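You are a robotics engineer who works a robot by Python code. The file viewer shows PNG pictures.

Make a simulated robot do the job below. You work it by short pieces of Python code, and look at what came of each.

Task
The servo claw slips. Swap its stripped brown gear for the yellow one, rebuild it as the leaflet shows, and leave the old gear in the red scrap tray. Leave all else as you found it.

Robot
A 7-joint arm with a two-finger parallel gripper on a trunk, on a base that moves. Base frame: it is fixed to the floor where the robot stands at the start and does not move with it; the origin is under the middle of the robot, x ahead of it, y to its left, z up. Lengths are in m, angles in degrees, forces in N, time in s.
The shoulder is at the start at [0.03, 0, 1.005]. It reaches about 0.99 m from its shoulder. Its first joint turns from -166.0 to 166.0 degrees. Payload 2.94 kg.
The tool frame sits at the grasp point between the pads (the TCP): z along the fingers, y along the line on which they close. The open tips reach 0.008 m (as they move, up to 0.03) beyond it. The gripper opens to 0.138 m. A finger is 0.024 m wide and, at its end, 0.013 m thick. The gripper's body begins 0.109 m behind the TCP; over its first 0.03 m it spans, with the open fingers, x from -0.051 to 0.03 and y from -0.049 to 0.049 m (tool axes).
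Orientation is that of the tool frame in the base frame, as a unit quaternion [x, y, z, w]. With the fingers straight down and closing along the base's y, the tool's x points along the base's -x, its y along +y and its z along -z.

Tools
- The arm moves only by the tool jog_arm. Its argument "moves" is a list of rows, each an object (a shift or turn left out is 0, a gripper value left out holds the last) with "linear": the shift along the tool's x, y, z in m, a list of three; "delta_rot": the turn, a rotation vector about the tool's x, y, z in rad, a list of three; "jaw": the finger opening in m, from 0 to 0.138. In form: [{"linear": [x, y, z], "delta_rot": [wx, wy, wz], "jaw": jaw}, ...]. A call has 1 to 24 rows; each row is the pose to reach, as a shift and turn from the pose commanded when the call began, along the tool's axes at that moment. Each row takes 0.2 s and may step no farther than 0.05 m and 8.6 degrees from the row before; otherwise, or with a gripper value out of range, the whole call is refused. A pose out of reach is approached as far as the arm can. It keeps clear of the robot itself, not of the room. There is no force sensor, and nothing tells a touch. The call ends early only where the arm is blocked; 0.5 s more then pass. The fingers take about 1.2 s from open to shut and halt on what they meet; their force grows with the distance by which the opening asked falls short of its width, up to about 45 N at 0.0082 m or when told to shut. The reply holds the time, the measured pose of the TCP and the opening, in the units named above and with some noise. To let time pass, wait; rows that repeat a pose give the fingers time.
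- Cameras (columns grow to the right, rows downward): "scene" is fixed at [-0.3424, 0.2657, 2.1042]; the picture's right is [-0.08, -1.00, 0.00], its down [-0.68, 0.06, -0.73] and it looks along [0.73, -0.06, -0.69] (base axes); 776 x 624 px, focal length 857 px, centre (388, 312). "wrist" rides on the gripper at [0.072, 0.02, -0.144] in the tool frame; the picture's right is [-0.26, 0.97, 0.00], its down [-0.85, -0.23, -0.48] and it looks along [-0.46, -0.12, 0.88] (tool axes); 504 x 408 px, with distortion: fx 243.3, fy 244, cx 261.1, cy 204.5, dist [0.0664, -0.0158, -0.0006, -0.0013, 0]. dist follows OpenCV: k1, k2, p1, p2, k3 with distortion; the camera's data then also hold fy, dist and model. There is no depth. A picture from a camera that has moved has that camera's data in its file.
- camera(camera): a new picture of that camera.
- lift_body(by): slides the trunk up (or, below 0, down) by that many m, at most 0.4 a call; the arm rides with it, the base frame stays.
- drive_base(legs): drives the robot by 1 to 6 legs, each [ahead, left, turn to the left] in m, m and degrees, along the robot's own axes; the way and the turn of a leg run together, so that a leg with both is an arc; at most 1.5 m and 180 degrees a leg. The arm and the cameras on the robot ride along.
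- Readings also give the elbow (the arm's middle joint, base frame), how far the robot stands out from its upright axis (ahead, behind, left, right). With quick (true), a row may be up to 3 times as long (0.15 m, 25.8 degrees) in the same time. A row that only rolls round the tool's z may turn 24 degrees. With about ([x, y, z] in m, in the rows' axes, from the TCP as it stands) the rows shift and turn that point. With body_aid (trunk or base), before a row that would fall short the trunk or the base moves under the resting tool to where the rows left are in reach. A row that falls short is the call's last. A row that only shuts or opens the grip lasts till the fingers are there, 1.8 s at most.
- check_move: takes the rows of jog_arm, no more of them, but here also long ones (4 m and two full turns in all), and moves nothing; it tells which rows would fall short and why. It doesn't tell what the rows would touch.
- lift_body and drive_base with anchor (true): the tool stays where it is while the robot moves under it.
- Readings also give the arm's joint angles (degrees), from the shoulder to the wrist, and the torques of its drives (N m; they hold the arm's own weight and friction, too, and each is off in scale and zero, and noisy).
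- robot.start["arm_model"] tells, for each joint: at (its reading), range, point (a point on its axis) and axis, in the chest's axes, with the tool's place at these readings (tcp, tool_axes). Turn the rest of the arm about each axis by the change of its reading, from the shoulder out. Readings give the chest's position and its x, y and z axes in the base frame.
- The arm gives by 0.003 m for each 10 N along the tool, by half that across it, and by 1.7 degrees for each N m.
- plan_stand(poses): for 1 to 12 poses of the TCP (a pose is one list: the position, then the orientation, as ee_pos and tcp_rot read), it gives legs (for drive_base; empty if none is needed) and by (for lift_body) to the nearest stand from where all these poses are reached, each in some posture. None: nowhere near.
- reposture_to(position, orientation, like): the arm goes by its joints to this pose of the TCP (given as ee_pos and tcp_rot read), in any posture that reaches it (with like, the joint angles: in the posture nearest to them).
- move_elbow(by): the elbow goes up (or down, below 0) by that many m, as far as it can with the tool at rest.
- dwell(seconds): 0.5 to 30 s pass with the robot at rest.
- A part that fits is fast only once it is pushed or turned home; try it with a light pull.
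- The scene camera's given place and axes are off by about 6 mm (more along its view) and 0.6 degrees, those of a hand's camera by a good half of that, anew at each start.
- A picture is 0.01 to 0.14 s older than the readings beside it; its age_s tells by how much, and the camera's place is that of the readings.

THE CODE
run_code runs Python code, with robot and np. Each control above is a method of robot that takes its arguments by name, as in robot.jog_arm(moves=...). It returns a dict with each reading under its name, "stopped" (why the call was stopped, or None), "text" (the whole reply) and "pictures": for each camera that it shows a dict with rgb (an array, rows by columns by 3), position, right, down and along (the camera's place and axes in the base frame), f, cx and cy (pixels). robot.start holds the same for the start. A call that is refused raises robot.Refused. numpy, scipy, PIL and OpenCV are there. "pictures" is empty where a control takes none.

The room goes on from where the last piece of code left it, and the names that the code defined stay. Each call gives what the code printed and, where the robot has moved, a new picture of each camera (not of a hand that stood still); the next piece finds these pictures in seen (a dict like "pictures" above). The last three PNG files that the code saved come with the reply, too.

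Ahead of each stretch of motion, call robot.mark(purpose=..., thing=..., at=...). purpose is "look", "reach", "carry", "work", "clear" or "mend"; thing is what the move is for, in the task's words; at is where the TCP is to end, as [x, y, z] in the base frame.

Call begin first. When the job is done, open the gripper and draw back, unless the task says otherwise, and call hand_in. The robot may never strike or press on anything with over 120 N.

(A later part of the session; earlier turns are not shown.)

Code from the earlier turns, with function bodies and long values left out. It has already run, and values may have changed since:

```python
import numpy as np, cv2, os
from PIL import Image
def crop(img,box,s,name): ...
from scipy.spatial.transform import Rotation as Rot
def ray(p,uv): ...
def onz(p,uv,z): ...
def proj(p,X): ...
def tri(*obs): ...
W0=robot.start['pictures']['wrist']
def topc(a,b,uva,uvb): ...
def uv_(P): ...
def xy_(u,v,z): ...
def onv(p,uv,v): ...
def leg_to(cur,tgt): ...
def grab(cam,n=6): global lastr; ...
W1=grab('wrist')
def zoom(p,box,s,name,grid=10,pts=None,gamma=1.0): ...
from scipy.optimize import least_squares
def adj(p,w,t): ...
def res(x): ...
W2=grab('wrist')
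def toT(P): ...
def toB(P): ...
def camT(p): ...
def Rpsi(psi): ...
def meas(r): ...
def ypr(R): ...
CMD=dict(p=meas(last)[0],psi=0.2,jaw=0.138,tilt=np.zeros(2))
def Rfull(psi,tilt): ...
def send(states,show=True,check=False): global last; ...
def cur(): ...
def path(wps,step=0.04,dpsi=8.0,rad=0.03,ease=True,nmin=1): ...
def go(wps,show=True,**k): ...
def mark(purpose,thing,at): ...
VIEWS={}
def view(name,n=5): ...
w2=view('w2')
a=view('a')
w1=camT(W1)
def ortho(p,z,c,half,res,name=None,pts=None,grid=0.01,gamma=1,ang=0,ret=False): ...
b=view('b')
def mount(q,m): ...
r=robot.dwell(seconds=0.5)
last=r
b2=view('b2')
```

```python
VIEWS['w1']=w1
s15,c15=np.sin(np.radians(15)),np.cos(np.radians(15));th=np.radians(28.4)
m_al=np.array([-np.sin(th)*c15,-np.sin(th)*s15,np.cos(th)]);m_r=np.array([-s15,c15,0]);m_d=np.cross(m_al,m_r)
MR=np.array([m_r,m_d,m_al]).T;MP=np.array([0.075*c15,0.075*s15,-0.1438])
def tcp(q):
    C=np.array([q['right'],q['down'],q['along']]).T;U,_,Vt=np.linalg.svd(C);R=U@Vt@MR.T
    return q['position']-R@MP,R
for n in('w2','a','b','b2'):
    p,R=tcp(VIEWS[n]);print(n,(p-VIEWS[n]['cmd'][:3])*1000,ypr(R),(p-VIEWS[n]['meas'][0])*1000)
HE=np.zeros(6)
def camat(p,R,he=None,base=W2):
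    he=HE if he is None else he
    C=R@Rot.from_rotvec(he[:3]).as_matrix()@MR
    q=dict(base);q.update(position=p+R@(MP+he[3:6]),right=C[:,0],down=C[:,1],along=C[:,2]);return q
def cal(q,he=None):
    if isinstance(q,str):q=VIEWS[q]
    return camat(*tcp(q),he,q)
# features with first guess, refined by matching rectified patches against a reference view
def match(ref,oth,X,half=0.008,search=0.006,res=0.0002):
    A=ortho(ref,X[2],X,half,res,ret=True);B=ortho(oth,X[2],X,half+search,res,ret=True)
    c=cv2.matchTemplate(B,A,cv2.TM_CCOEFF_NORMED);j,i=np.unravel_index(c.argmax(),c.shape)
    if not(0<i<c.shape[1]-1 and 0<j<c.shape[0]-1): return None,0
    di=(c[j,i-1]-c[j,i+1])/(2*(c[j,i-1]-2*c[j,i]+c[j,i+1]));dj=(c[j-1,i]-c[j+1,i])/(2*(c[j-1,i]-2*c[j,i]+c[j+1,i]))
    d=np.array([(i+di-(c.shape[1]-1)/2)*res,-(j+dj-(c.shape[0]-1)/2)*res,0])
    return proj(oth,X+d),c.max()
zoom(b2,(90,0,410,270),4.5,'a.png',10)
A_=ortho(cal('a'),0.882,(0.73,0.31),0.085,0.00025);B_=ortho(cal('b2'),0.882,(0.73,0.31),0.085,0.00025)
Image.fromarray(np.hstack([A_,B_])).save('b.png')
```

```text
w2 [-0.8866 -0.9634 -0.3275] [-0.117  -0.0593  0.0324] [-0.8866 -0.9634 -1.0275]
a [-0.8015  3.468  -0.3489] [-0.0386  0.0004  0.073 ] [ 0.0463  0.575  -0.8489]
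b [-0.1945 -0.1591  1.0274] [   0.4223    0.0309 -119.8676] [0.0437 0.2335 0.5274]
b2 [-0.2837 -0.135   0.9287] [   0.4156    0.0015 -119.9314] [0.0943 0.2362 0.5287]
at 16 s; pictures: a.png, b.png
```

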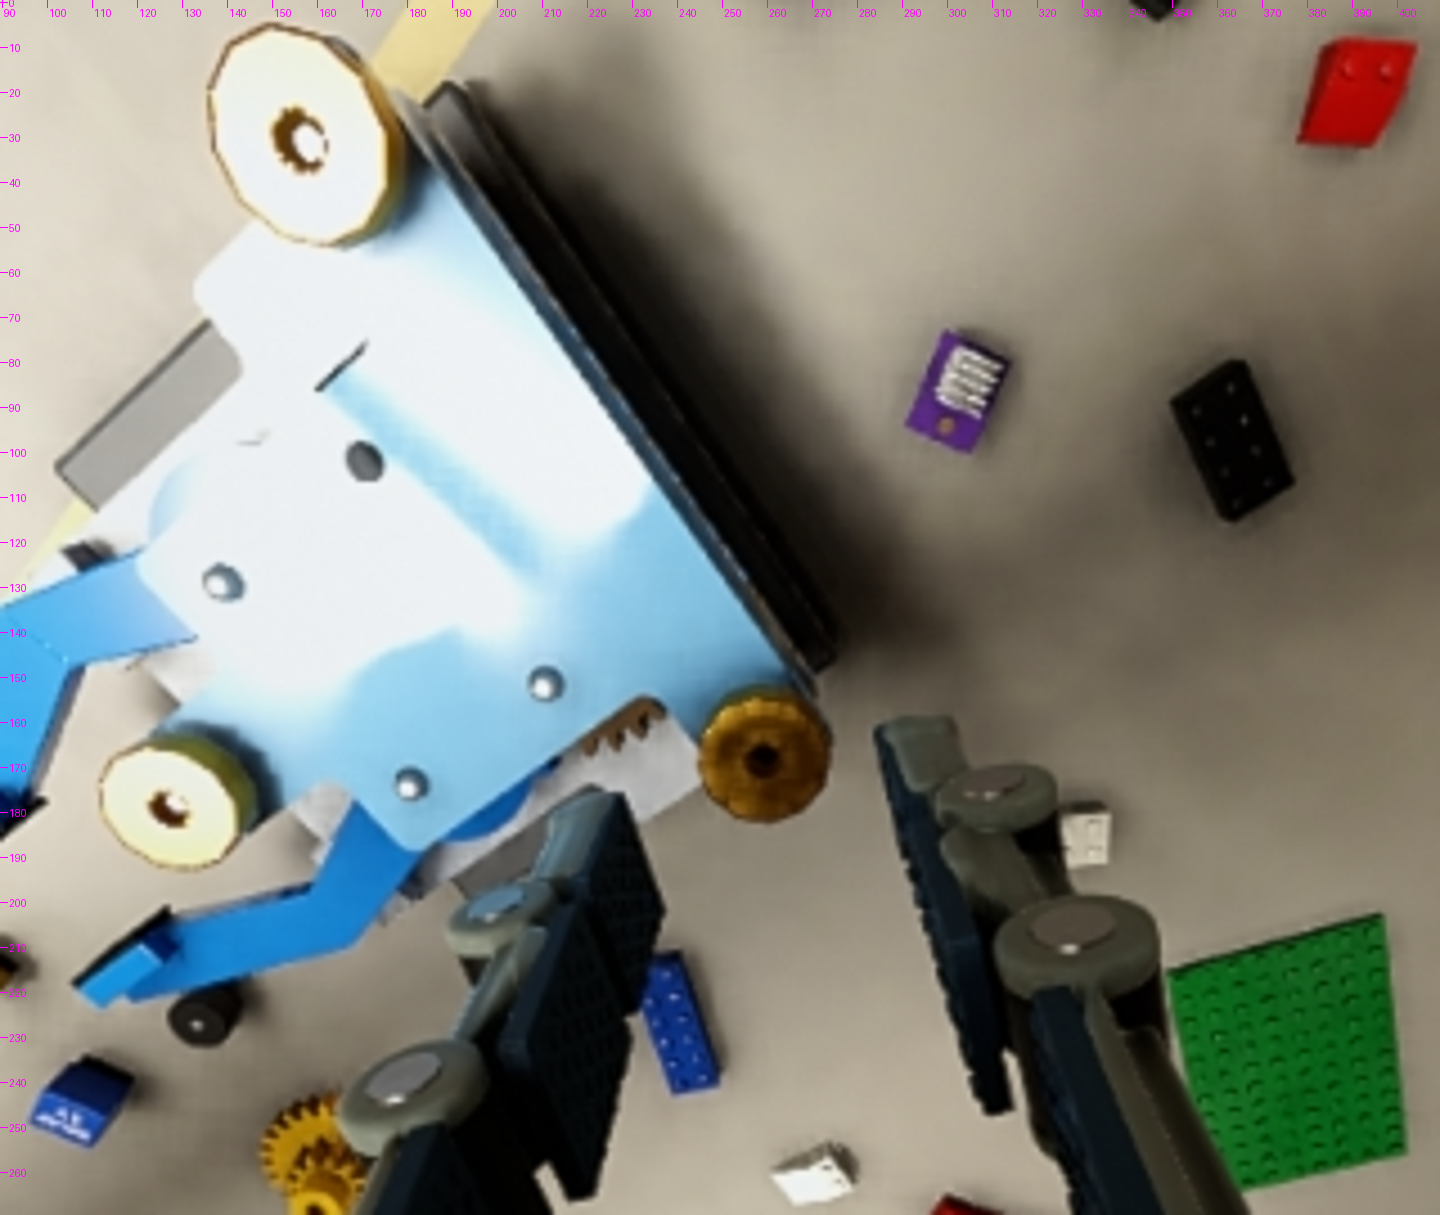

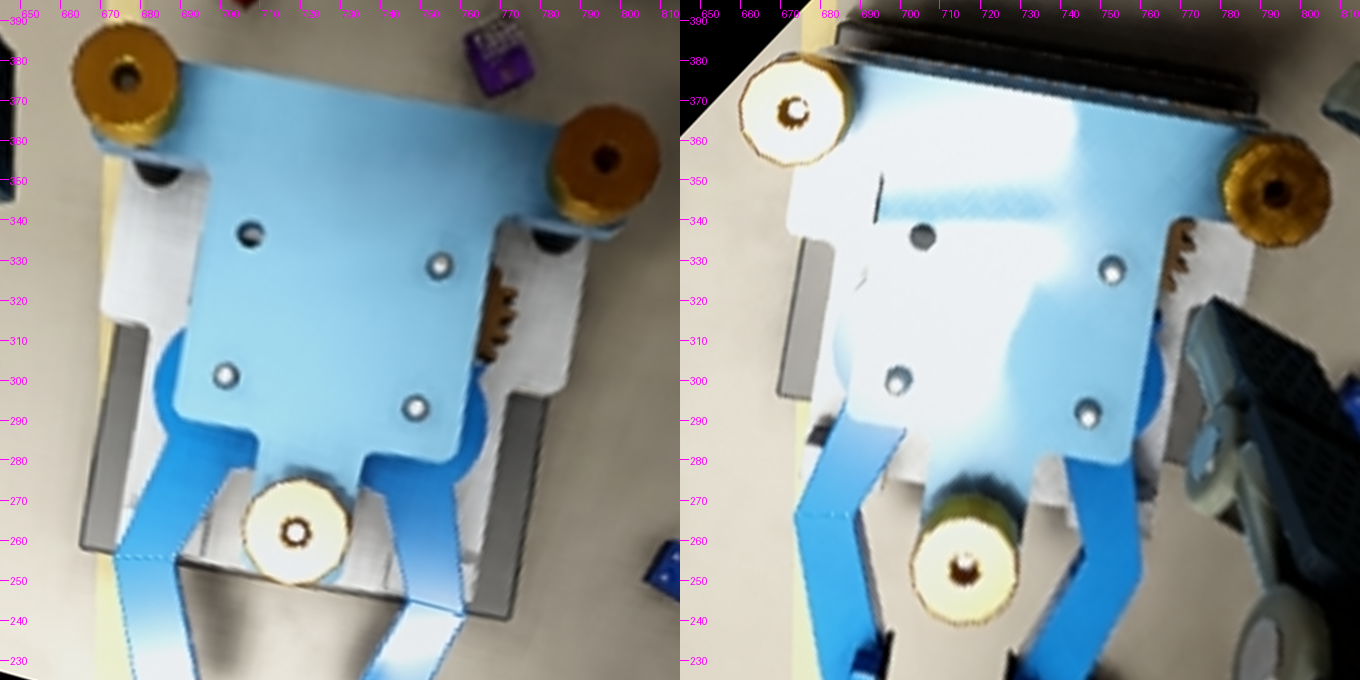

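```python
from scipy.ndimage import map_coordinates, gaussian_filter1d
def samp(p,P):
    m=np.atleast_2d(proj(p,P));return np.stack([map_coordinates(p['rgbf'][...,c],[m[:,1],m[:,0]],order=3,mode='nearest') for c in range(3)],1)
def circ(p,c,z,r,dr=0.0012,angs=None,fixr=False,it=3,sign=0,w=None):
    c=np.array(c[:2],float);A=np.radians(np.arange(0,360,7.5) if angs is None else np.array(angs,float))
    for k in range(it):
        rs=np.arange(r-dr,r+dr+1e-9,0.00005);D=np.stack([np.cos(A),np.sin(A)],1)
        P=(c+rs[None,:,None]*D[:,None,:]).reshape(-1,2);I=samp(p,np.c_[P,np.full(len(P),z)]).reshape(len(A),len(rs),3)
        G=gaussian_filter1d(I,2,axis=1,order=1,mode='nearest')
        g=np.linalg.norm(G,axis=2) if not sign else sign*(G@(np.ones(3) if w is None else np.array(w,float)))
        j=g.argmax(1);ok=(j>1)&(j<len(rs)-2);E=(c+rs[j][:,None]*D)[ok]
        f=least_squares(lambda x:np.linalg.norm(E-x[:2],axis=1)-(r if fixr else x[2]),np.r_[c,r],loss='cauchy',f_scale=0.00015,x_scale=1e-3)
        c=f.x[:2];r=r if fixr else f.x[2]
    return np.r_[c,z],r,np.median(np.abs(f.fun)),ok.mean()
OBS={}
def addobs(pt,v,uv,sd=0.4): OBS.setdefault(pt,{})[v]=(np.array(uv,float),sd)
def addcirc(pt,v,uv,z,r,sd=0.25,**k):
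    p=cal(v);X,rr,e,ok=circ(p,onz(p,uv,z),z,r,**k);addobs(pt,v,proj(p,X),sd);print(pt,v,X,round(rr*2000,2),round(e*1000,2),round(ok,2))
for pt,ua,ub in[('h1',(247.6,128.2),(180.6,173.7)),('h2',(252,165),(210.8,151.3)),('h3',(299.2,123.2),(139,128.8)),('h4',(299.4,160.5),(170.5,101.8))]:
    addcirc(pt,'a',ua,0.882,0.0033,sign=1,dr=0.0008);addcirc(pt,'b2',ub,0.882,0.0033,sign=1,dr=0.0008)
addobs('h1','w2',(391,223.5),.5);addobs('h2','w2',(387.8,242),.5);addobs('h1','w1',(393.3,274.8),.6);addobs('h2','w1',(390.3,289.2),.6)
for pt,d in dict(n1={'a':(335.2,187.3),'b2':(155.8,30.2)},n2={'a':(222,197),'b2':(259,168.2),'w2':(367,260.4),'w1':(372,305)},n3={'a':(270.7,82),'b2':(126.8,179),'w1':(414.2,262.3)}).items():
    for v,uv in d.items(): addobs(pt,v,uv,0.4 if v[0]!='w' else .6)
# table-level things by patch matching
def addmatch(pt,ref,uv,z,others,half=0.008):
    p=cal(ref);X=onz(p,uv,z);addobs(pt,ref,uv,.4)
    for v in others:
        m,s=match(p,cal(v),X,half);print(pt,v,m,s)
        if s>0.75: addobs(pt,v,m,.5)
addmatch('gc1','w2',(273.7,251.6),0.799,['a','b2','w1'])
addmatch('gc2','w2',(230.2,242.5),0.799,['a','b2','w1'])
addmatch('gc3','w2',(268,272.5),0.799,['b2','w1'])
addmatch('blk','w2',(334,274.5),0.806,['a','b2','w1'],0.022)
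addmatch('red','w2',(235,216),0.806,['a','b2','w1'],0.035)
addmatch('pur','a',(252,212),0.805,['b2'],0.014)
addmatch('buz','w2',(367.5,125),0.812,['b2'],0.012)
FING={0.1376:[((.012,-1),(158.3,203.3)),((-.012,-1),(173.5,230)),((.012,1),(361,153)),((-.012,1),(363.3,186.5))],
      0.0426:[((.012,-1),(227.8,175.8)),((-.012,-1),(237.3,202)),((.012,1),(283.7,161))]}
def ba(views=None,psd={},verbose=True):
    global HE,PTS,DP
    pts=[k for k in OBS if len(OBS[k])>1];vs=sorted({v for k in pts for v in OBS[k]})
    T={v:tcp(VIEWS[v]) for v in vs};X0=[tri(*[(cal(v),o[0]) for v,o in OBS[k].items()])[0] for k in pts]
    ws=list(FING);nv=len(vs);nw=len(ws)
    def res(x):
        he=x[:6];dp=x[6:6+3*nv].reshape(-1,3);tz=x[6+3*nv:6+3*nv+nw];hw,dy=x[6+3*nv+nw:8+3*nv+nw];X=x[8+3*nv+nw:].reshape(-1,3)
        C={v:camat(T[v][0]+dp[i],T[v][1],he) for i,v in enumerate(vs)};r=[]
        for k,Xk in zip(pts,X):
            for v,(uv,sd) in OBS[k].items(): r+=list((proj(C[v],Xk)-uv)/sd)
        c0=camat(np.zeros(3),np.eye(3),he)
        for w,z in zip(ws,tz):
            for (sx,sy),uv in FING[w]: r+=list((proj(c0,[np.sign(sx)*hw,sy*(w/2+dy),z])-uv)/0.6)
        r+=list(he[:3]/0.004)+list(he[3:]/0.0022)+[(tz[0]-0.008)/0.001,(hw-0.012)/0.001,dy/0.0006]
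        for i,v in enumerate(vs): r+=list(dp[i]/psd.get(v,0.00015))
        return np.array(r)
    x0=np.r_[HE,np.zeros(3*nv),np.full(nw,0.02),0.012,0,np.ravel(X0)]
    f=least_squares(res,x0,loss='soft_l1',x_scale=1e-3);x=f.x
    sd=np.sqrt(np.diag(np.linalg.inv(f.jac.T@f.jac)))
    HE=x[:6].copy();PTS=dict(zip(pts,x[8+3*nv+nw:].reshape(-1,3)));DP=dict(zip(vs,x[6:6+3*nv].reshape(-1,3)))
    if verbose:
        print('cost',f.cost,len(f.fun),'rot deg',np.degrees(HE[:3]),np.degrees(sd[:3]),'t mm',HE[3:]*1000,sd[3:6]*1000)
        print('tips',dict(zip(ws,x[6+3*nv:6+3*nv+nw].round(4))),sd[6+3*nv:6+3*nv+nw],'hw,dy',x[6+3*nv+nw:8+3*nv+nw])
        print({v:(d*1000).round(2) for v,d in DP.items()})
        for k,s in zip(pts,sd[8+3*nv+nw:].reshape(-1,3)): print(k,PTS[k],(s*1000).round(2))
PSD=dict(w1=0.001,w2=0.0005,a=0.0007)
ba(psd=PSD)
```

```text
h1 a [0.7489 0.2929 0.882 ] 6.93 0.04 1.0
h1 b2 [0.747  0.2919 0.882 ] 6.96 0.09 0.96
h2 a [0.755  0.3284 0.882 ] 6.99 0.08 1.0
h2 b2 [0.7531 0.3274 0.882 ] 7.27 0.11 1.0
h3 a [0.7015 0.3009 0.882 ] 6.81 0.05 1.0
h3 b2 [0.6996 0.2998 0.882 ] 7.17 0.15 1.0
h4 a [0.7077 0.3364 0.882 ] 6.64 0.06 1.0
h4 b2 [0.7057 0.3357 0.882 ] 6.48 0.05 1.0
gc1 a [130.5489 204.2235] 0.9754205
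gc1 b2 None 0
gc1 w1 [285.1777 288.145 ] 0.9846799
gc2 a [ 56.3938 188.7002] 0.9783068
gc2 b2 [355.5277 266.0758] 0.73971725
gc2 w1 [245.6512 280.2668] 0.9697546
gc3 b2 [396.1062 200.8726] 0.96954703
gc3 w1 [279.5871 305.7088] 0.9931957
blk a [226.316  238.7106] 0.94484466
blk b2 [362.9988  97.5355] 0.9166225
blk w1 [340.4096 307.951 ] 0.9726349
red a [ 45.8356 140.8343] 0.80769956
red b2 None 0
red w1 [251.3467 258.8514] 0.90391797
pur b2 [303.7606  86.5244] 0.36368382
buz b2 [133.1269 224.9344] 0.5176679
cost 7.403171401677174 109 rot deg [ 0.0773 -0.0719 -0.0501] [0.1121 0.1504 0.103 ] t mm [-0.6908  1.1952  0.5916] [0.6432 0.4353 1.1831]
tips {0.1376: np.float64(0.0079), 0.0426: np.float64(0.0297)} [0.0009 0.0013] hw,dy [0.0118 0.0004]
{'a': array([ 0.36, -0.82,  0.51]), 'b2': array([-0.  ,  0.01, -0.03]), 'w1': array([ 0.02, -0.6 , -0.85]), 'w2': array([-0.12,  0.32,  0.3 ])}
h1 [0.7483 0.2929 0.8828] [0.4  0.53 1.41]
h2 [0.7543 0.3283 0.883 ] [0.38 0.44 1.46]
h3 [0.7012 0.3008 0.883 ] [0.56 0.57 1.42]
h4 [0.7072 0.3363 0.8825] [0.53 0.48 1.49]
n1 [0.6779 0.3692 0.8931] [0.72 0.5  1.62]
n2 [0.7923 0.3501 0.8929] [0.42 0.43 1.51]
n3 [0.7186 0.2611 0.8932] [0.55 0.68 1.43]
gc1 [0.954  0.369  0.7987] [0.9  1.18 1.92]
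gc2 [1.0369 0.3211 0.7997] [1.06 1.13 1.78]
gc3 [0.9801 0.4225 0.7998] [0.93 0.77 2.05]
blk [0.838  0.4617 0.8037] [0.69 0.89 2.29]
red [1.0064 0.2611 0.8007] [0.95 1.06 1.74]
at 16 s; pictures: none, as the robot has not moved
```

```python
def poly(p,c,z,r,n=12,dr=0.0015,angs=None):
    A=np.radians(np.arange(0,360,2.) if angs is None else np.array(angs,float));c=np.array(c[:2])
    rs=np.arange(r-dr,r+dr,0.00005);D=np.stack([np.cos(A),np.sin(A)],1)
    P=(c+rs[None,:,None]*D[:,None,:]).reshape(-1,2);I=samp(p,np.c_[P,np.full(len(P),z)]).reshape(len(A),len(rs),3)
    g=np.linalg.norm(gaussian_filter1d(I,3,axis=1,order=1,mode='nearest'),axis=2);R=rs[g.argmax(1)]
    B=np.c_[np.ones(len(A)),np.cos(A),np.sin(A),np.cos(n*A),np.sin(n*A)]
    x=least_squares(lambda x:B@x-R,np.r_[r,0,0,0,0],loss='cauchy',f_scale=0.00015,x_scale=1e-3).x
    vert=np.degrees(np.arctan2(x[4],x[3]))/n
    return dict(c=c+x[1:3],d=round(x[0]*2000,2),amp=round(np.hypot(x[3],x[4])*1000,3),flat=round((vert+180/n)%(360/n),1))
for n in('n1','n2','n3'):
    for v in('a','b2'):
        p=cal(v);d=PTS[n][:2]-p['position'][:2];a0=np.degrees(np.arctan2(d[1],d[0]))
        print(n,v,poly(p,PTS[n],0.8925,0.0124,angs=a0+np.arange(-100,100,2.)))
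Image.fromarray(np.vstack([np.hstack([ortho(cal(v),0.893,PTS[n],0.02,0.0001,gamma=.7) for n in('n1','n2','n3')]) for v in('a','b2')])).save('a.png')
```

```text
n1 a {'c': array([0.6779, 0.37  ]), 'd': np.float64(25.99), 'amp': np.float64(0.016), 'flat': np.float64(9.7)}
n1 b2 {'c': array([0.678 , 0.3691]), 'd': np.float64(24.25), 'amp': np.float64(0.201), 'flat': np.float64(6.2)}
n2 a {'c': array([0.7923, 0.3511]), 'd': np.float64(25.55), 'amp': np.float64(0.046), 'flat': np.float64(8.2)}
n2 b2 {'c': array([0.7928, 0.3498]), 'd': np.float64(25.8), 'amp': np.float64(0.142), 'flat': np.float64(6.1)}
n3 a {'c': array([0.7185, 0.2625]), 'd': np.float64(24.07), 'amp': np.float64(0.1), 'flat': np.float64(7.9)}
n3 b2 {'c': array([0.7187, 0.2603]), 'd': np.float64(23.91), 'amp': np.float64(0.154), 'flat': np.float64(4.7)}
at 16 s; pictures: a.png
```

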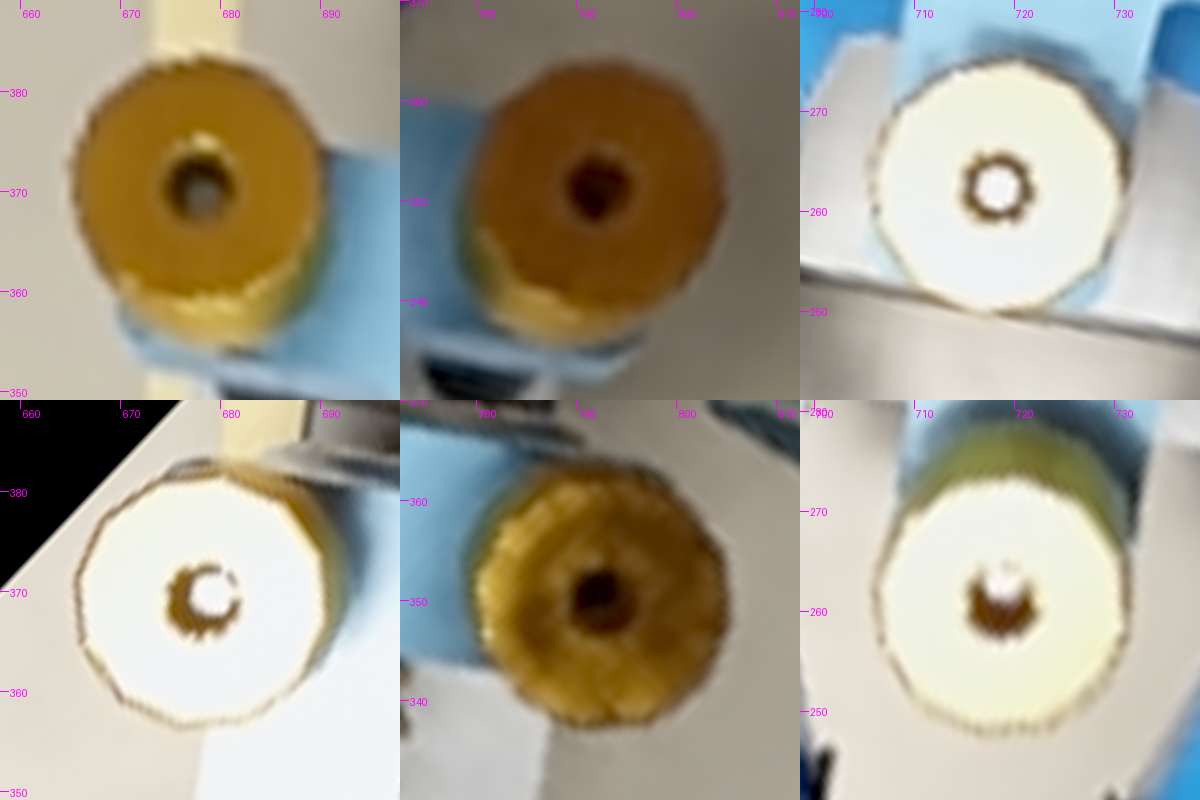

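```python
def look(name,n=5):
    q=camT(grab('wrist',n));q['cmd']=cur();q['meas']=meas(last);q['width']=last['width'];VIEWS[name]=q
    p,R=tcp(q);print(name,'tcp',p,'err',((p-CMD['p'])*1000).round(2),'rpy',ypr(R).round(2),'w',q['width'])
    return cal(q)
mark('reach','rear right thumb nut',[0.7925,0.350,0.915])
go([[0.7926,0.3502,0.9165,-144.6,0.042]],step=0.012,dpsi=8)
c=look('c')
print(circ(c,PTS['n2'],0.893,0.0033,sign=1,dr=0.001))
zoom(c,(180,110,340,270),8,'a.png',10,gamma=.7)
```

```text
t 17.4 cmd [   0.7926    0.3502    0.9165 -144.6   ] err mm [-1.2  0.4  0.1] rpy [  -0.08   -0.08 -144.72] w 0.0426 stop None 
  q [-8.0, 36.0, -24.9, 77.3, 15.4, 69.9, 127.0] tau [-0.12, -18.04, -2.34, -7.19, -0.01, 0.1, -0.06] chest [ 0.7176 -0.2414  1.0058]
c tcp [0.791  0.3506 0.9164] err [-1.64  0.39 -0.07] rpy [  -0.08   -0.09 -144.89] w 0.0426
(array([0.7925, 0.3501, 0.893 ]), np.float64(0.0034935065725370967), np.float64(6.982073310834482e-05), np.float64(1.0))
at 17 s; pictures: scene, wrist, a.png
```

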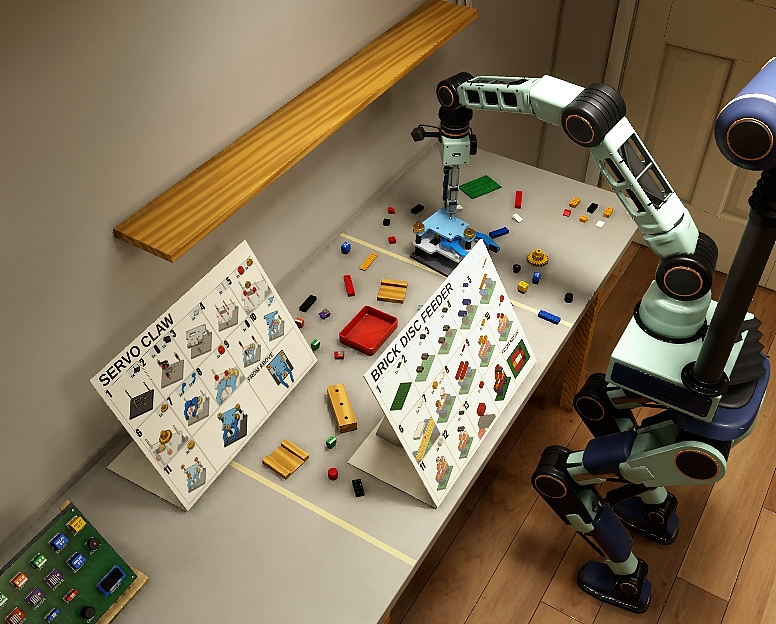

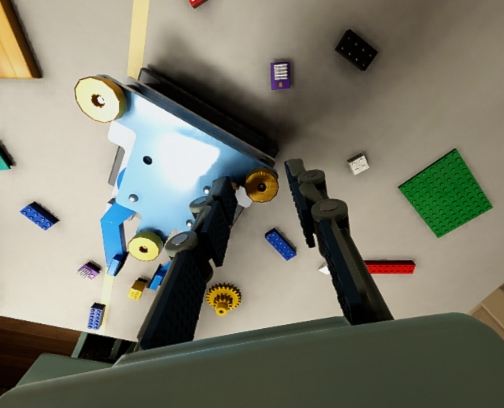

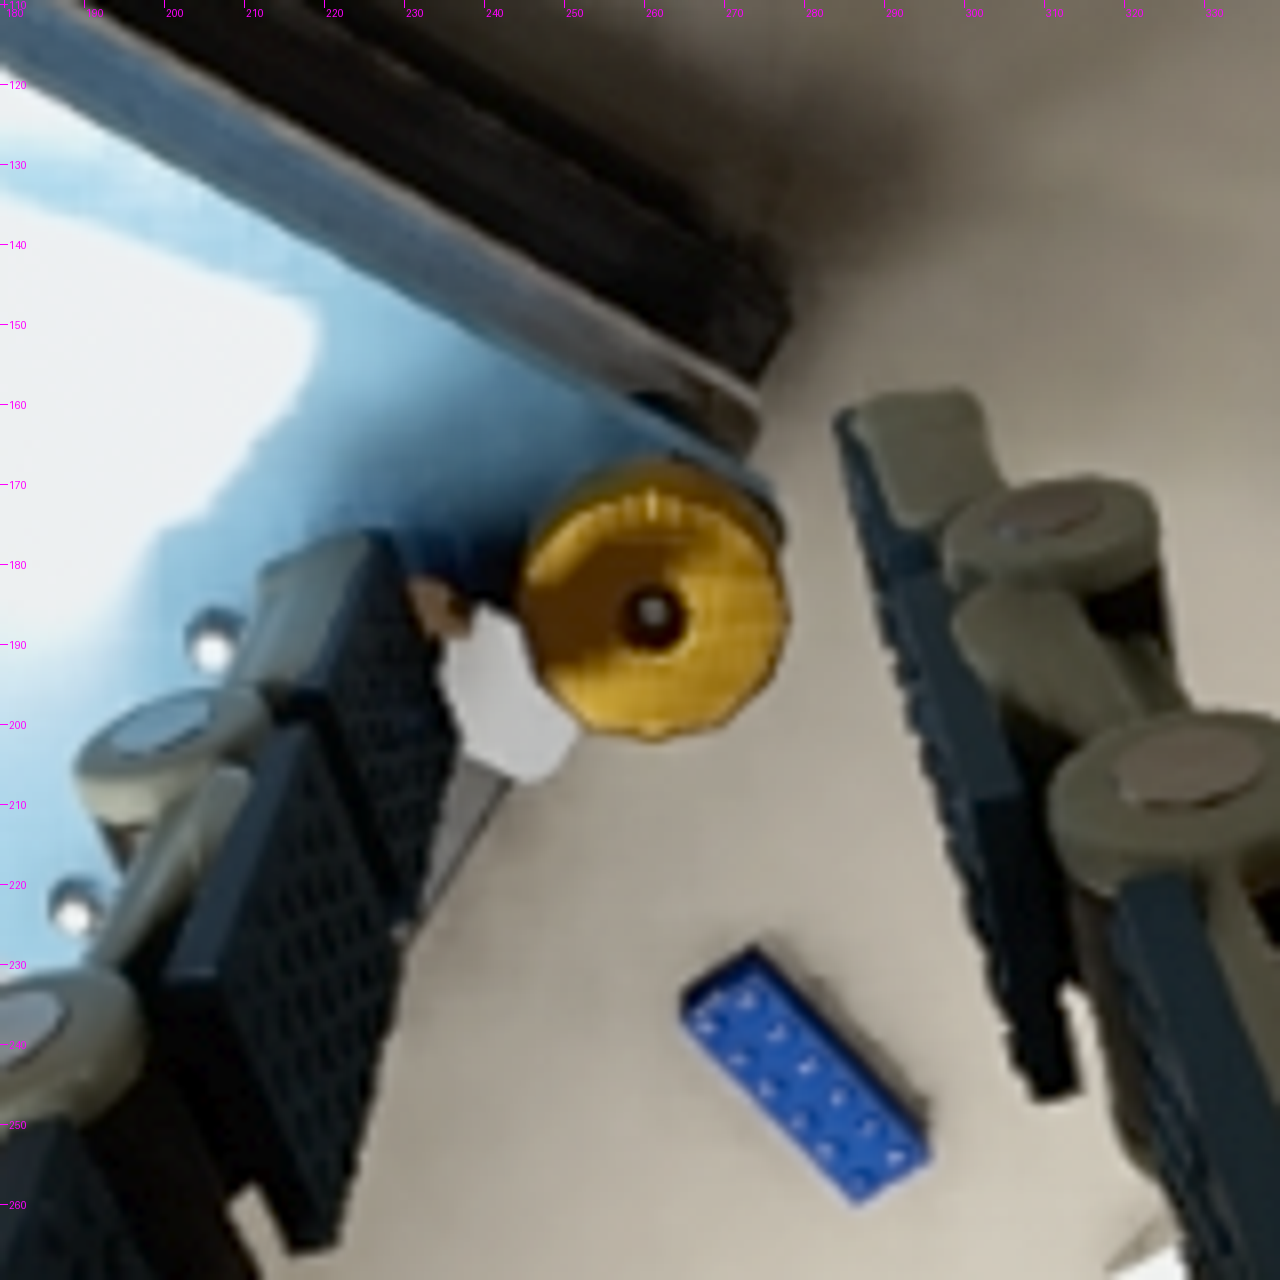

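```python
mark('reach','rear right thumb nut',[0.7925,0.350,0.915])
send([[0.7941,0.3497,0.9152,-144.4,0.034],[0.7941,0.3497,0.9152,-144.4,0.019]])
c=look('d')
print(circ(c,PTS['n2'],0.893,0.0033,sign=1,dr=0.001))
zoom(c,(180,110,340,270),8,'a.png',10,gamma=.7)
```

```text
t 18.5 cmd [   0.7941    0.3497    0.9152 -144.4   ] err mm [-0.9  0.3 -0.1] rpy [   0.      0.   -144.23] w 0.0261 stop None 
  q [-7.8, 36.0, -24.8, 77.7, 15.3, 69.7, 126.3] tau [0.18, -18.47, -2.12, -7.18, 0.12, 0.02, -0.06] chest [ 0.7177 -0.2414  1.0058]
d tcp [0.7941 0.3502 0.9157] err [-0.02  0.49  0.53] rpy [  -0.08   -0.1  -144.41] w 0.0261
(array([0.7937, 0.3506, 0.893 ]), np.float64(0.0032571225710749624), np.float64(8.588390172483145e-05), np.float64(1.0))
at 19 s; pictures: scene, wrist, a.png
```

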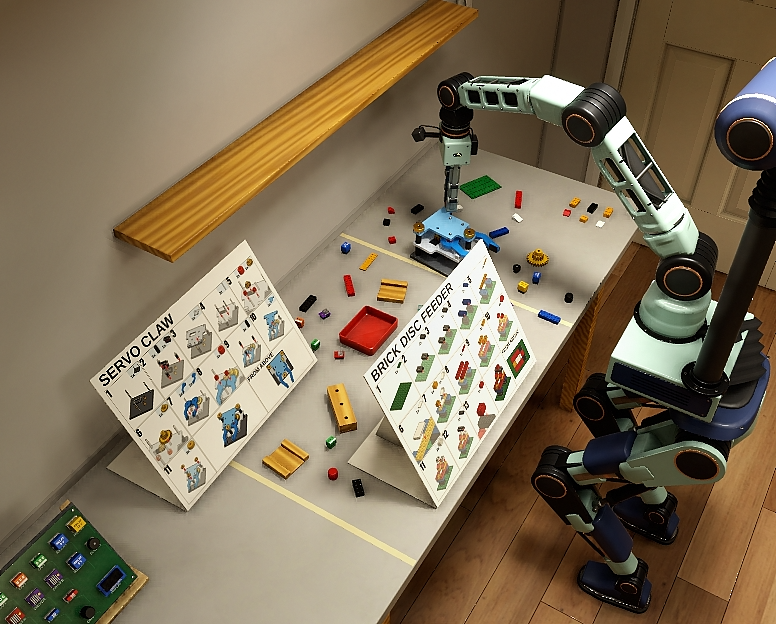

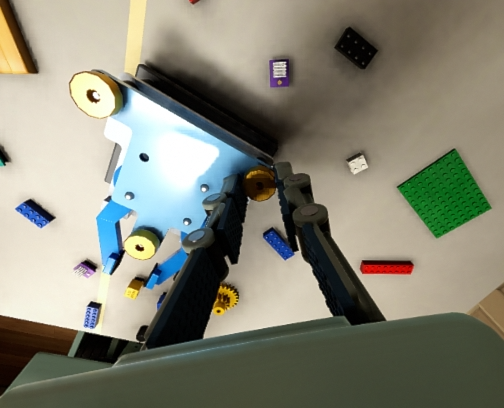

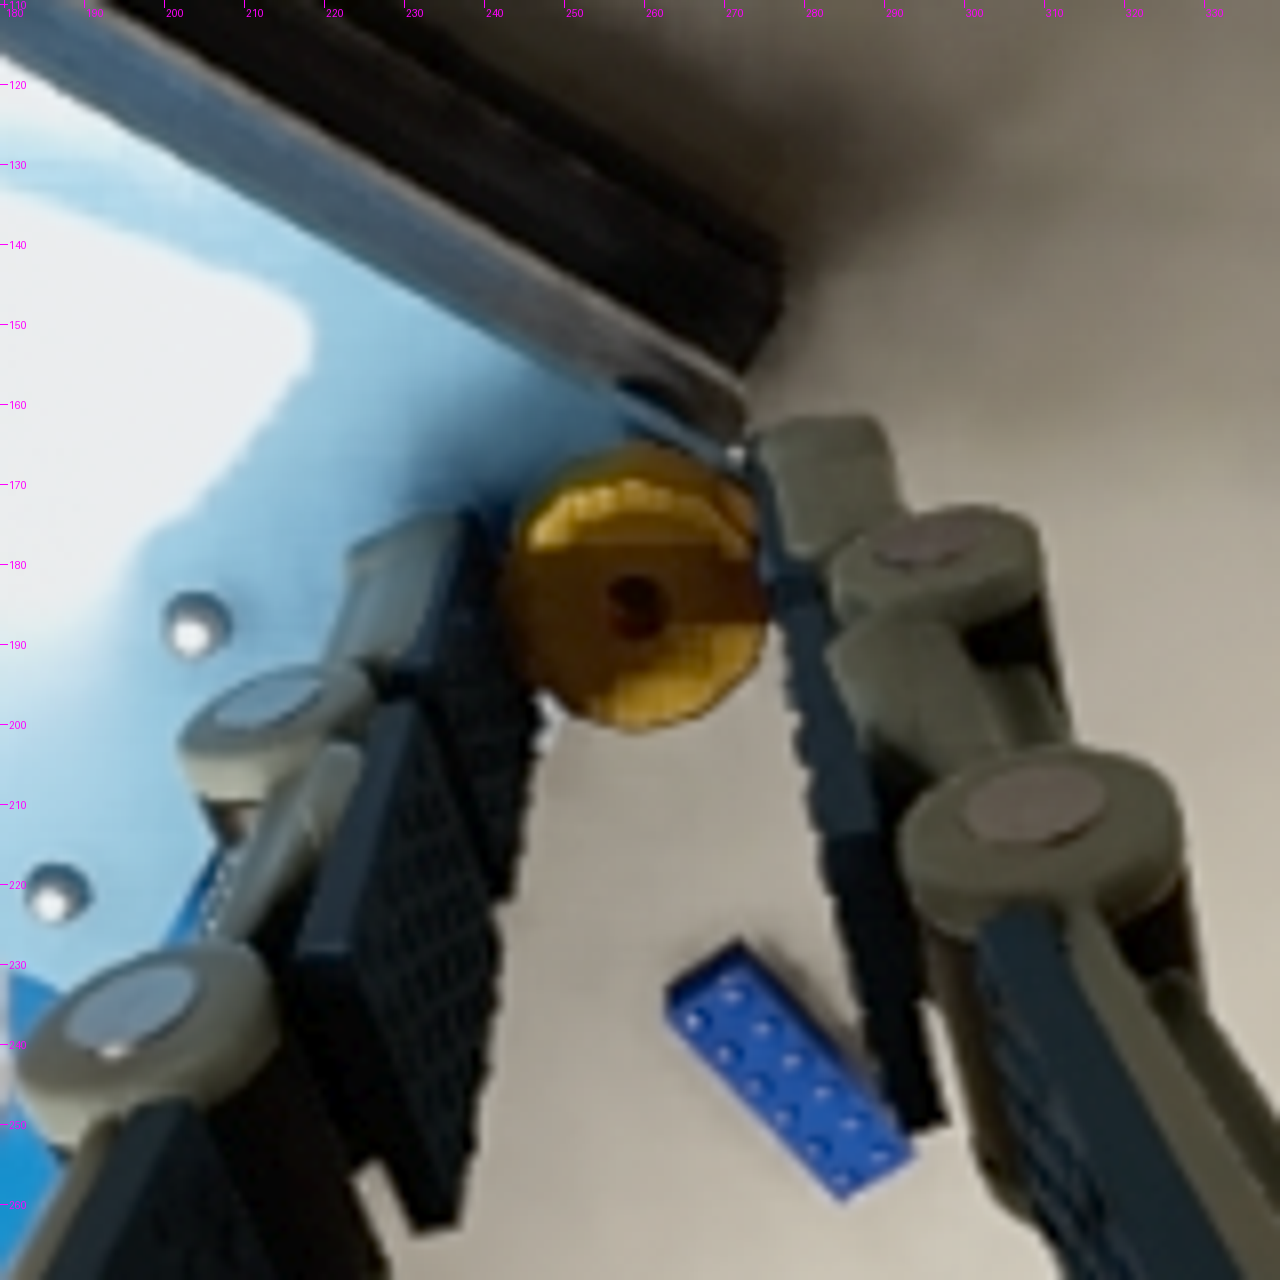

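```python
def shift(v0,v1,X,half=0.012,search=0.005):
    p0,p1=cal(v0),cal(v1);X=np.array(X,float);m,s=match(p0,p1,X,half,search)
    return (None,0) if m is None else (((onz(p1,m,X[2])-X)[:2]*1000).round(2),round(float(s),2))
def holes(v,keys=('h1','h2','h3','h4'),z=0.8828,off=np.zeros(3)):
    p=cal(v);o={}
    for k in keys:
        try:
            X,r,e,ok=circ(p,PTS[k]+off,z,0.0034,sign=1,dr=0.001);o[k]=X;print(v,k,((X-PTS[k])[:2]*1000).round(2),round(r*2000,1),round(e*1000,2),round(ok,2))
        except Exception as ex: print(k,'fail')
    return o
for v in('c','d'):
    print(v,[shift('b2',v,X,h) for X,h in[(PTS['blk']+[0,0,.003],.02),(PTS['gc3'],.012),((0.8962,0.3744,0.806),.012)]])
    holes(v)
print([shift('c','d',X,h) for X,h in[(PTS['blk']+[0,0,.003],.02),(PTS['gc3'],.012),((0.8962,0.3744,0.806),.012),(PTS['n1'],.014),(PTS['n3'],.014),(PTS['h4'],.006),(PTS['h3'],.006)]])
```

```text
c [(array([-0.21,  0.24]), 0.99), (array([-0.76,  0.08]), 0.99), (array([-2.94, -2.95]), 0.63)]
c h1 [0.35 0.06] 8.2 0.13 0.9
c h2 [0.07 0.39] 7.4 0.13 0.9
c h3 [-0.06  0.77] 7.0 0.07 0.92
c h4 [-0.06  0.65] 6.6 0.05 1.0
d [(array([0.9 , 1.18]), 0.99), (array([0.5 , 0.92]), 0.99), (array([-1.71, -2.09]), 0.64)]
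d h1 [0.78 0.93] 7.1 0.1 0.94
d h2 [0.83 0.98] 7.1 0.1 1.0
d h3 [0.67 1.03] 6.9 0.13 0.94
d h4 [0.83 1.21] 6.6 0.05 1.0
[(array([1.09, 0.93]), 1.0), (array([1.21, 0.83]), 1.0), (array([1.15, 0.77]), 0.98), (array([0.67, 0.53]), 0.99), (array([0.94, 0.26]), 0.99), (array([0.94, 0.42]), 0.99), (array([0.87, 0.2 ]), 0.99)]
at 19 s; pictures: none, as the robot has not moved
```

```python
mark('work','unscrew rear right thumb nut',[0.7925,0.350,0.9155])
go([[0.7930,0.3499,0.9155,-54.4,0.019]],dpsi=12)
c=look('e')
print([shift('b2','e',X,h) for X,h in[(PTS['gc3'],.012),(PTS['gc1'],.012)]]);holes('e')
print(circ(c,PTS['n2'],0.893,0.0033,sign=1,dr=0.001))
zoom(c,(180,110,340,270),8,'a.png',10,gamma=.7)
```

```text
t 20.7 cmd [  0.793    0.3499   0.9155 -54.4   ] err mm [-0.2  1.2 -0.8] rpy [  0.46   0.   -54.09] w 0.0261 stop None 
  q [3.7, 34.1, -6.5, 77.5, 3.7, 68.2, 43.9] tau [0.18, -17.8, -0.52, -5.61, 0.02, 0.8, -0.19] chest [ 0.7176 -0.2414  1.0058]
e tcp [0.7933 0.3511 0.9159] err [0.33 1.23 0.44] rpy [  0.34  -0.01 -54.19] w 0.0261
[(array([-0.13,  0.85]), 0.99), (None, 0)]
e h1 [0.04 0.24] 7.0 0.05 1.0
e h2 [0.03 0.22] 6.9 0.05 1.0
e h3 [0.03 0.3 ] 6.7 0.06 0.98
e h4 [-0.13  0.1 ] 6.6 0.05 1.0
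(array([0.7929, 0.3504, 0.893 ]), np.float64(0.0036878769233812734), np.float64(9.680313623331013e-05), np.float64(1.0))
at 21 s; pictures: scene, wrist, a.png
```

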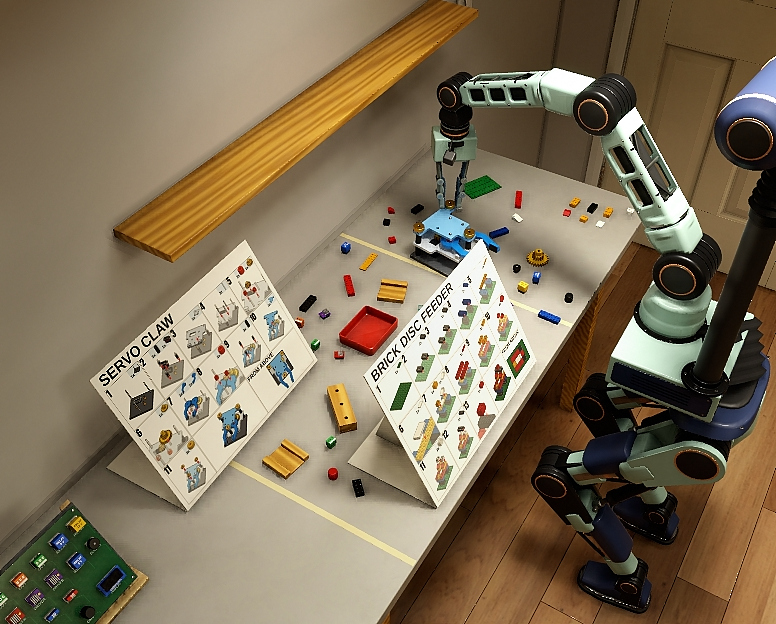

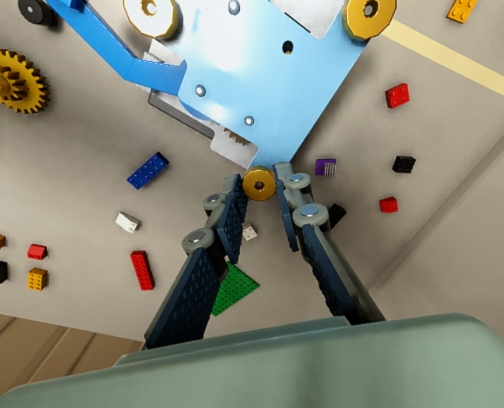

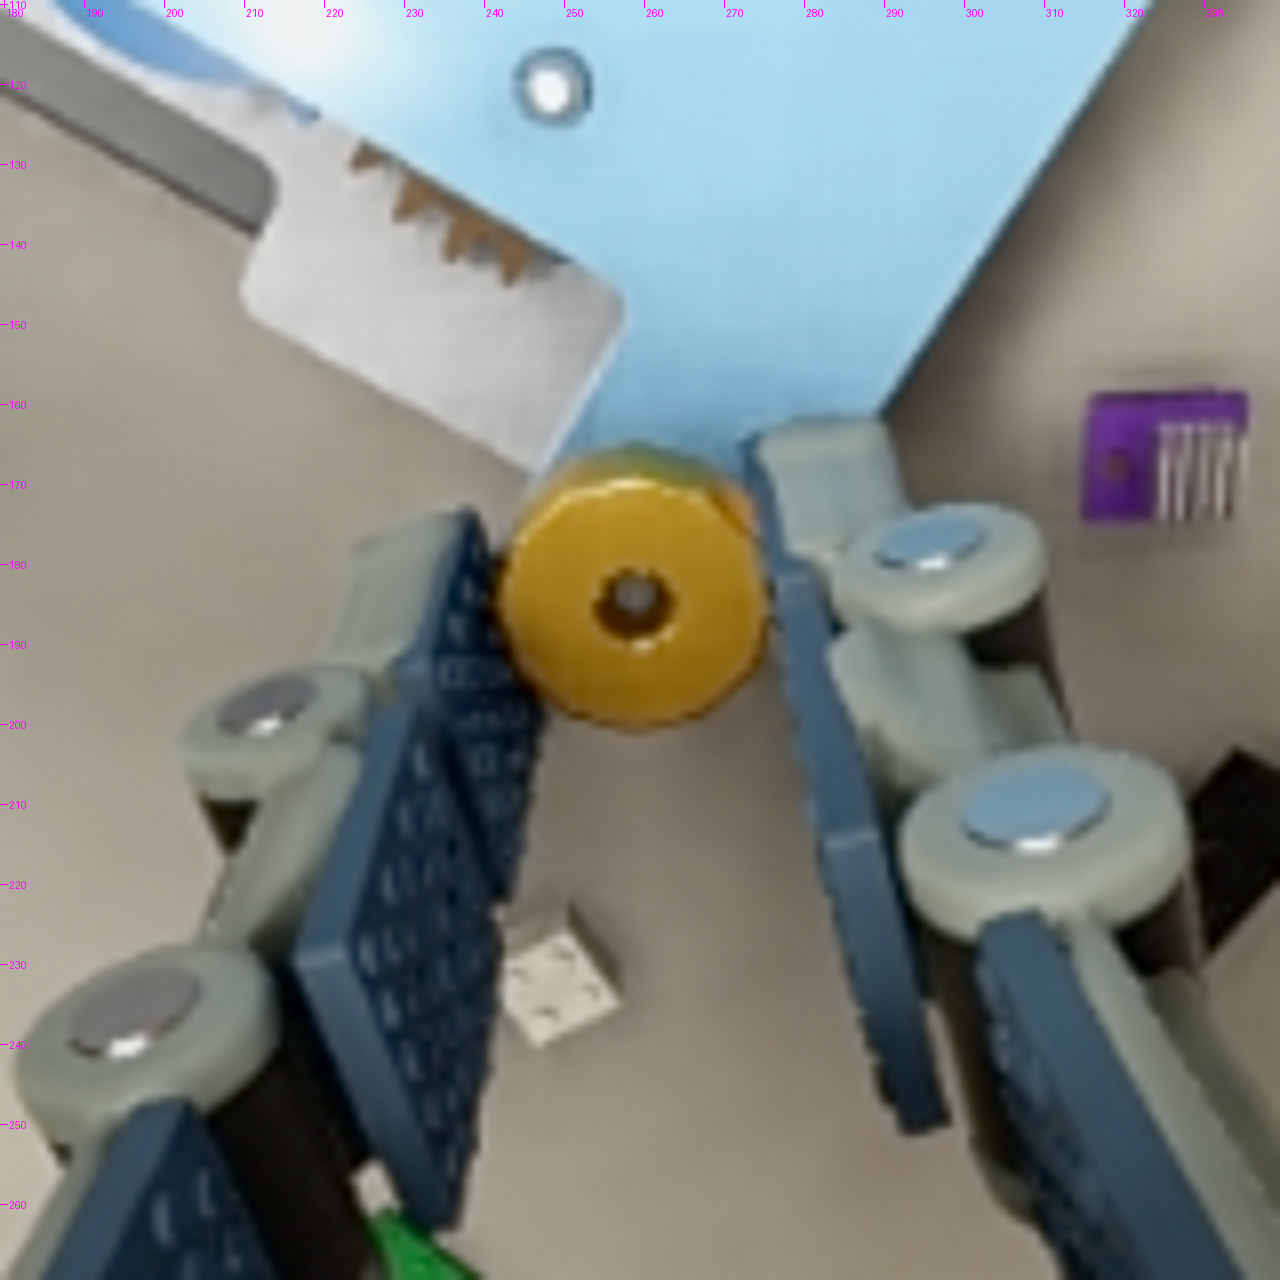

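```python
mark('work','pull lightly on rear right thumb nut',[0.7925,0.350,0.9185])
go([[0.7928,0.3499,0.9185,-54.4,0.019]],step=0.0015)
c=look('f')
print([shift('e','f',X,h) for X,h in[(PTS['gc3'],.012),((0.8962,0.3744,0.806),.012),((0.86,0.25,0.806),.025),(PTS['h2'],.006),(PTS['n1'],.012)]]);holes('f')
zoom(c,(180,110,340,270),8,'a.png',10,gamma=.7)
```

```text
t 21.5 cmd [  0.7928   0.3499   0.9185 -54.4   ] err mm [-0.   1.2 -3.8] rpy [  0.46   0.   -54.09] w 0.0261 stop None 
  q [3.6, 33.9, -6.5, 77.7, 3.6, 68.2, 43.9] tau [-0.78, -21.97, -0.14, -7.07, 0.33, 1.25, -0.08] chest [ 0.718  -0.2421  1.0053]
f tcp [0.7934 0.3512 0.916 ] err [ 0.58  1.27 -2.53] rpy [  0.36  -0.03 -54.16] w 0.0261
[(array([-0.12, -0.44]), 1.0), (array([ 0.06, -0.06]), 0.99), (array([-0.11, -0.14]), 0.99), (array([ 0.16, -0.05]), 0.99), (array([-0. ,  0.2]), 1.0)]
f h1 [-0.01  0.28] 6.9 0.05 1.0
f h2 [0.08 0.25] 6.9 0.05 1.0
f h3 [-0.01  0.43] 6.7 0.05 1.0
f h4 [-0.13  0.32] 6.6 0.07 1.0
at 22 s; pictures: scene, wrist, a.png
```

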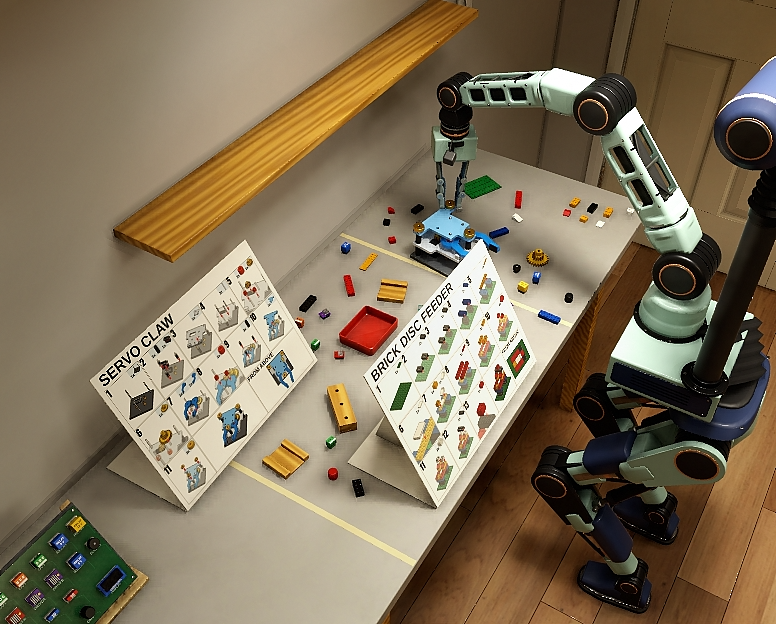

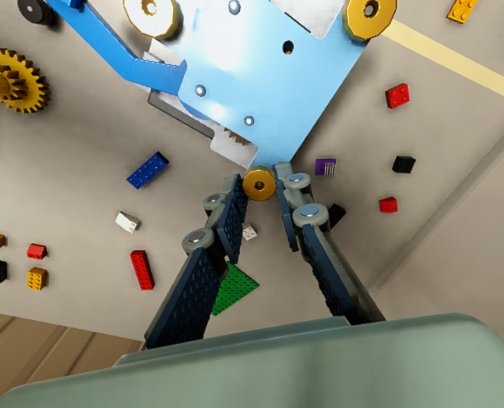

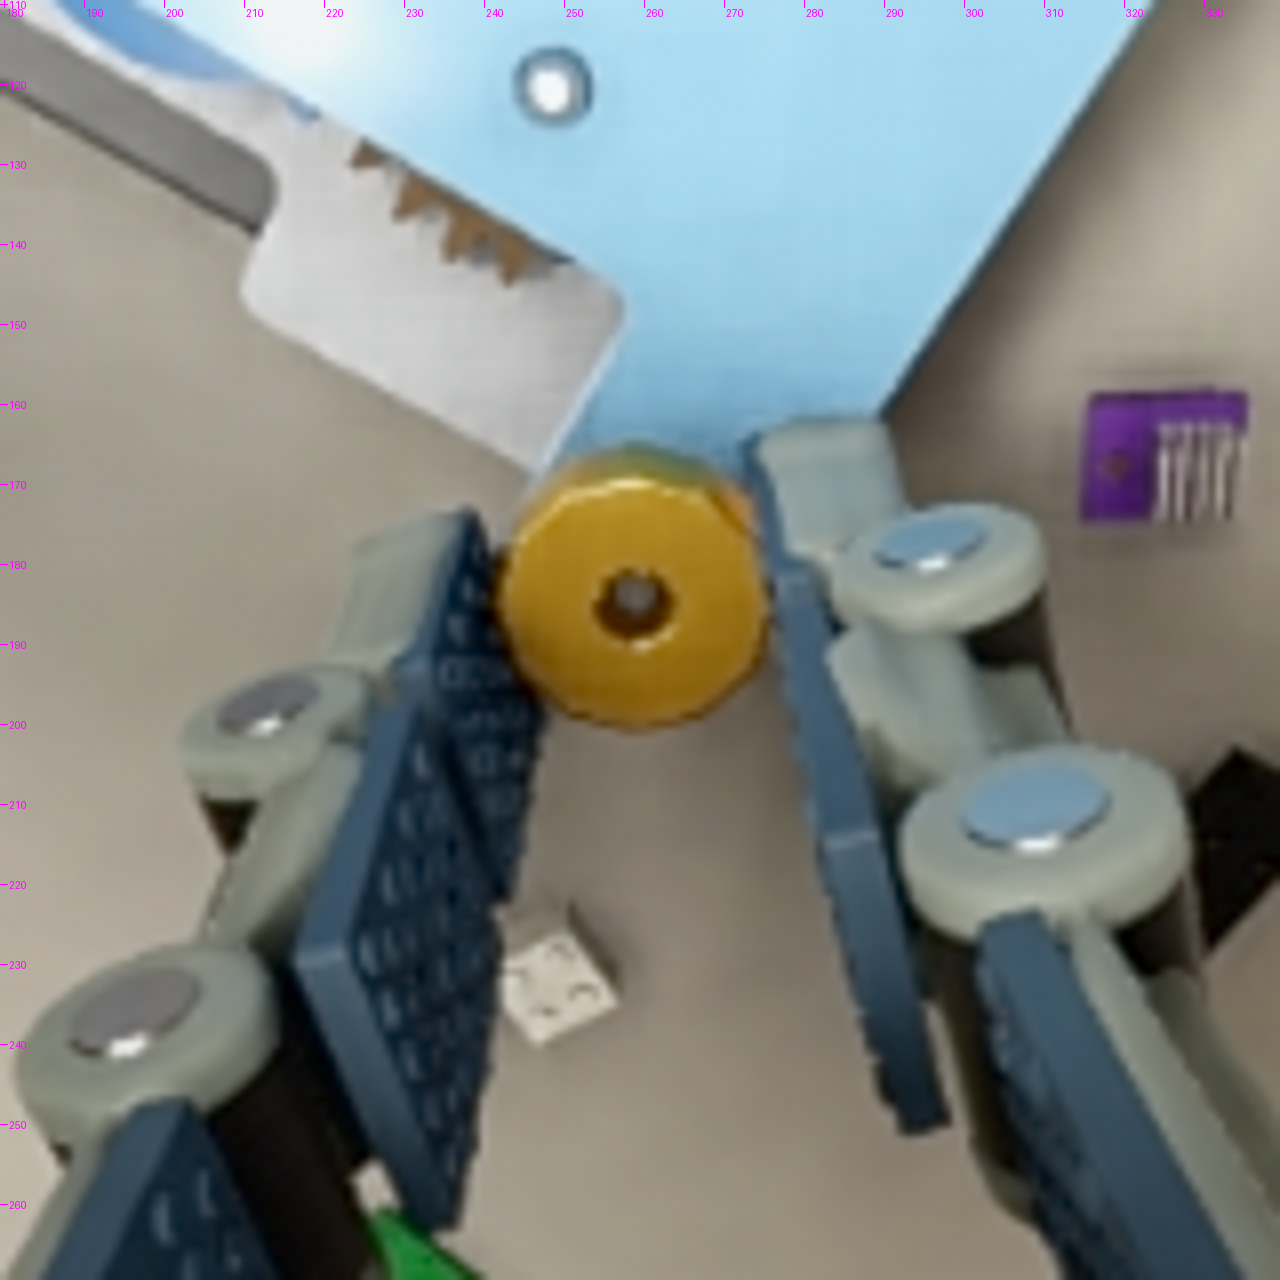

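```python
mark('work','unscrew rear right thumb nut',[0.7925,0.350,0.918])
go([[0.7928,0.3502,0.9182,45.6,0.019]],dpsi=17)
c=look('g');holes('g')
zoom(c,(180,110,340,270),8,'a.png',10,gamma=.7)
```

```text
t 23.3 cmd [ 0.7928  0.3502  0.9182 45.6   ] err mm [-1.4  2.9 -2.7] rpy [ 0.31 -0.19 45.75] w 0.0261 stop None 
  q [16.7, 34.4, 13.7, 77.8, -8.1, 68.4, -47.7] tau [1.38, -20.64, 0.74, -7.08, -0.26, 0.87, -0.12] chest [ 0.7177 -0.2422  1.0054]
g tcp [0.792  0.3508 0.915 ] err [-0.77  0.59 -3.24] rpy [ 0.24 -0.15 45.42] w 0.0261
g h1 [ 0.58 -0.1 ] 7.0 0.05 1.0
g h2 [ 0.8  -0.19] 7.0 0.15 1.0
g h3 [0.78 0.09] 7.1 0.1 1.0
g h4 [ 1.17 -0.37] 6.5 0.06 0.98
at 23 s; pictures: scene, wrist, a.png
```

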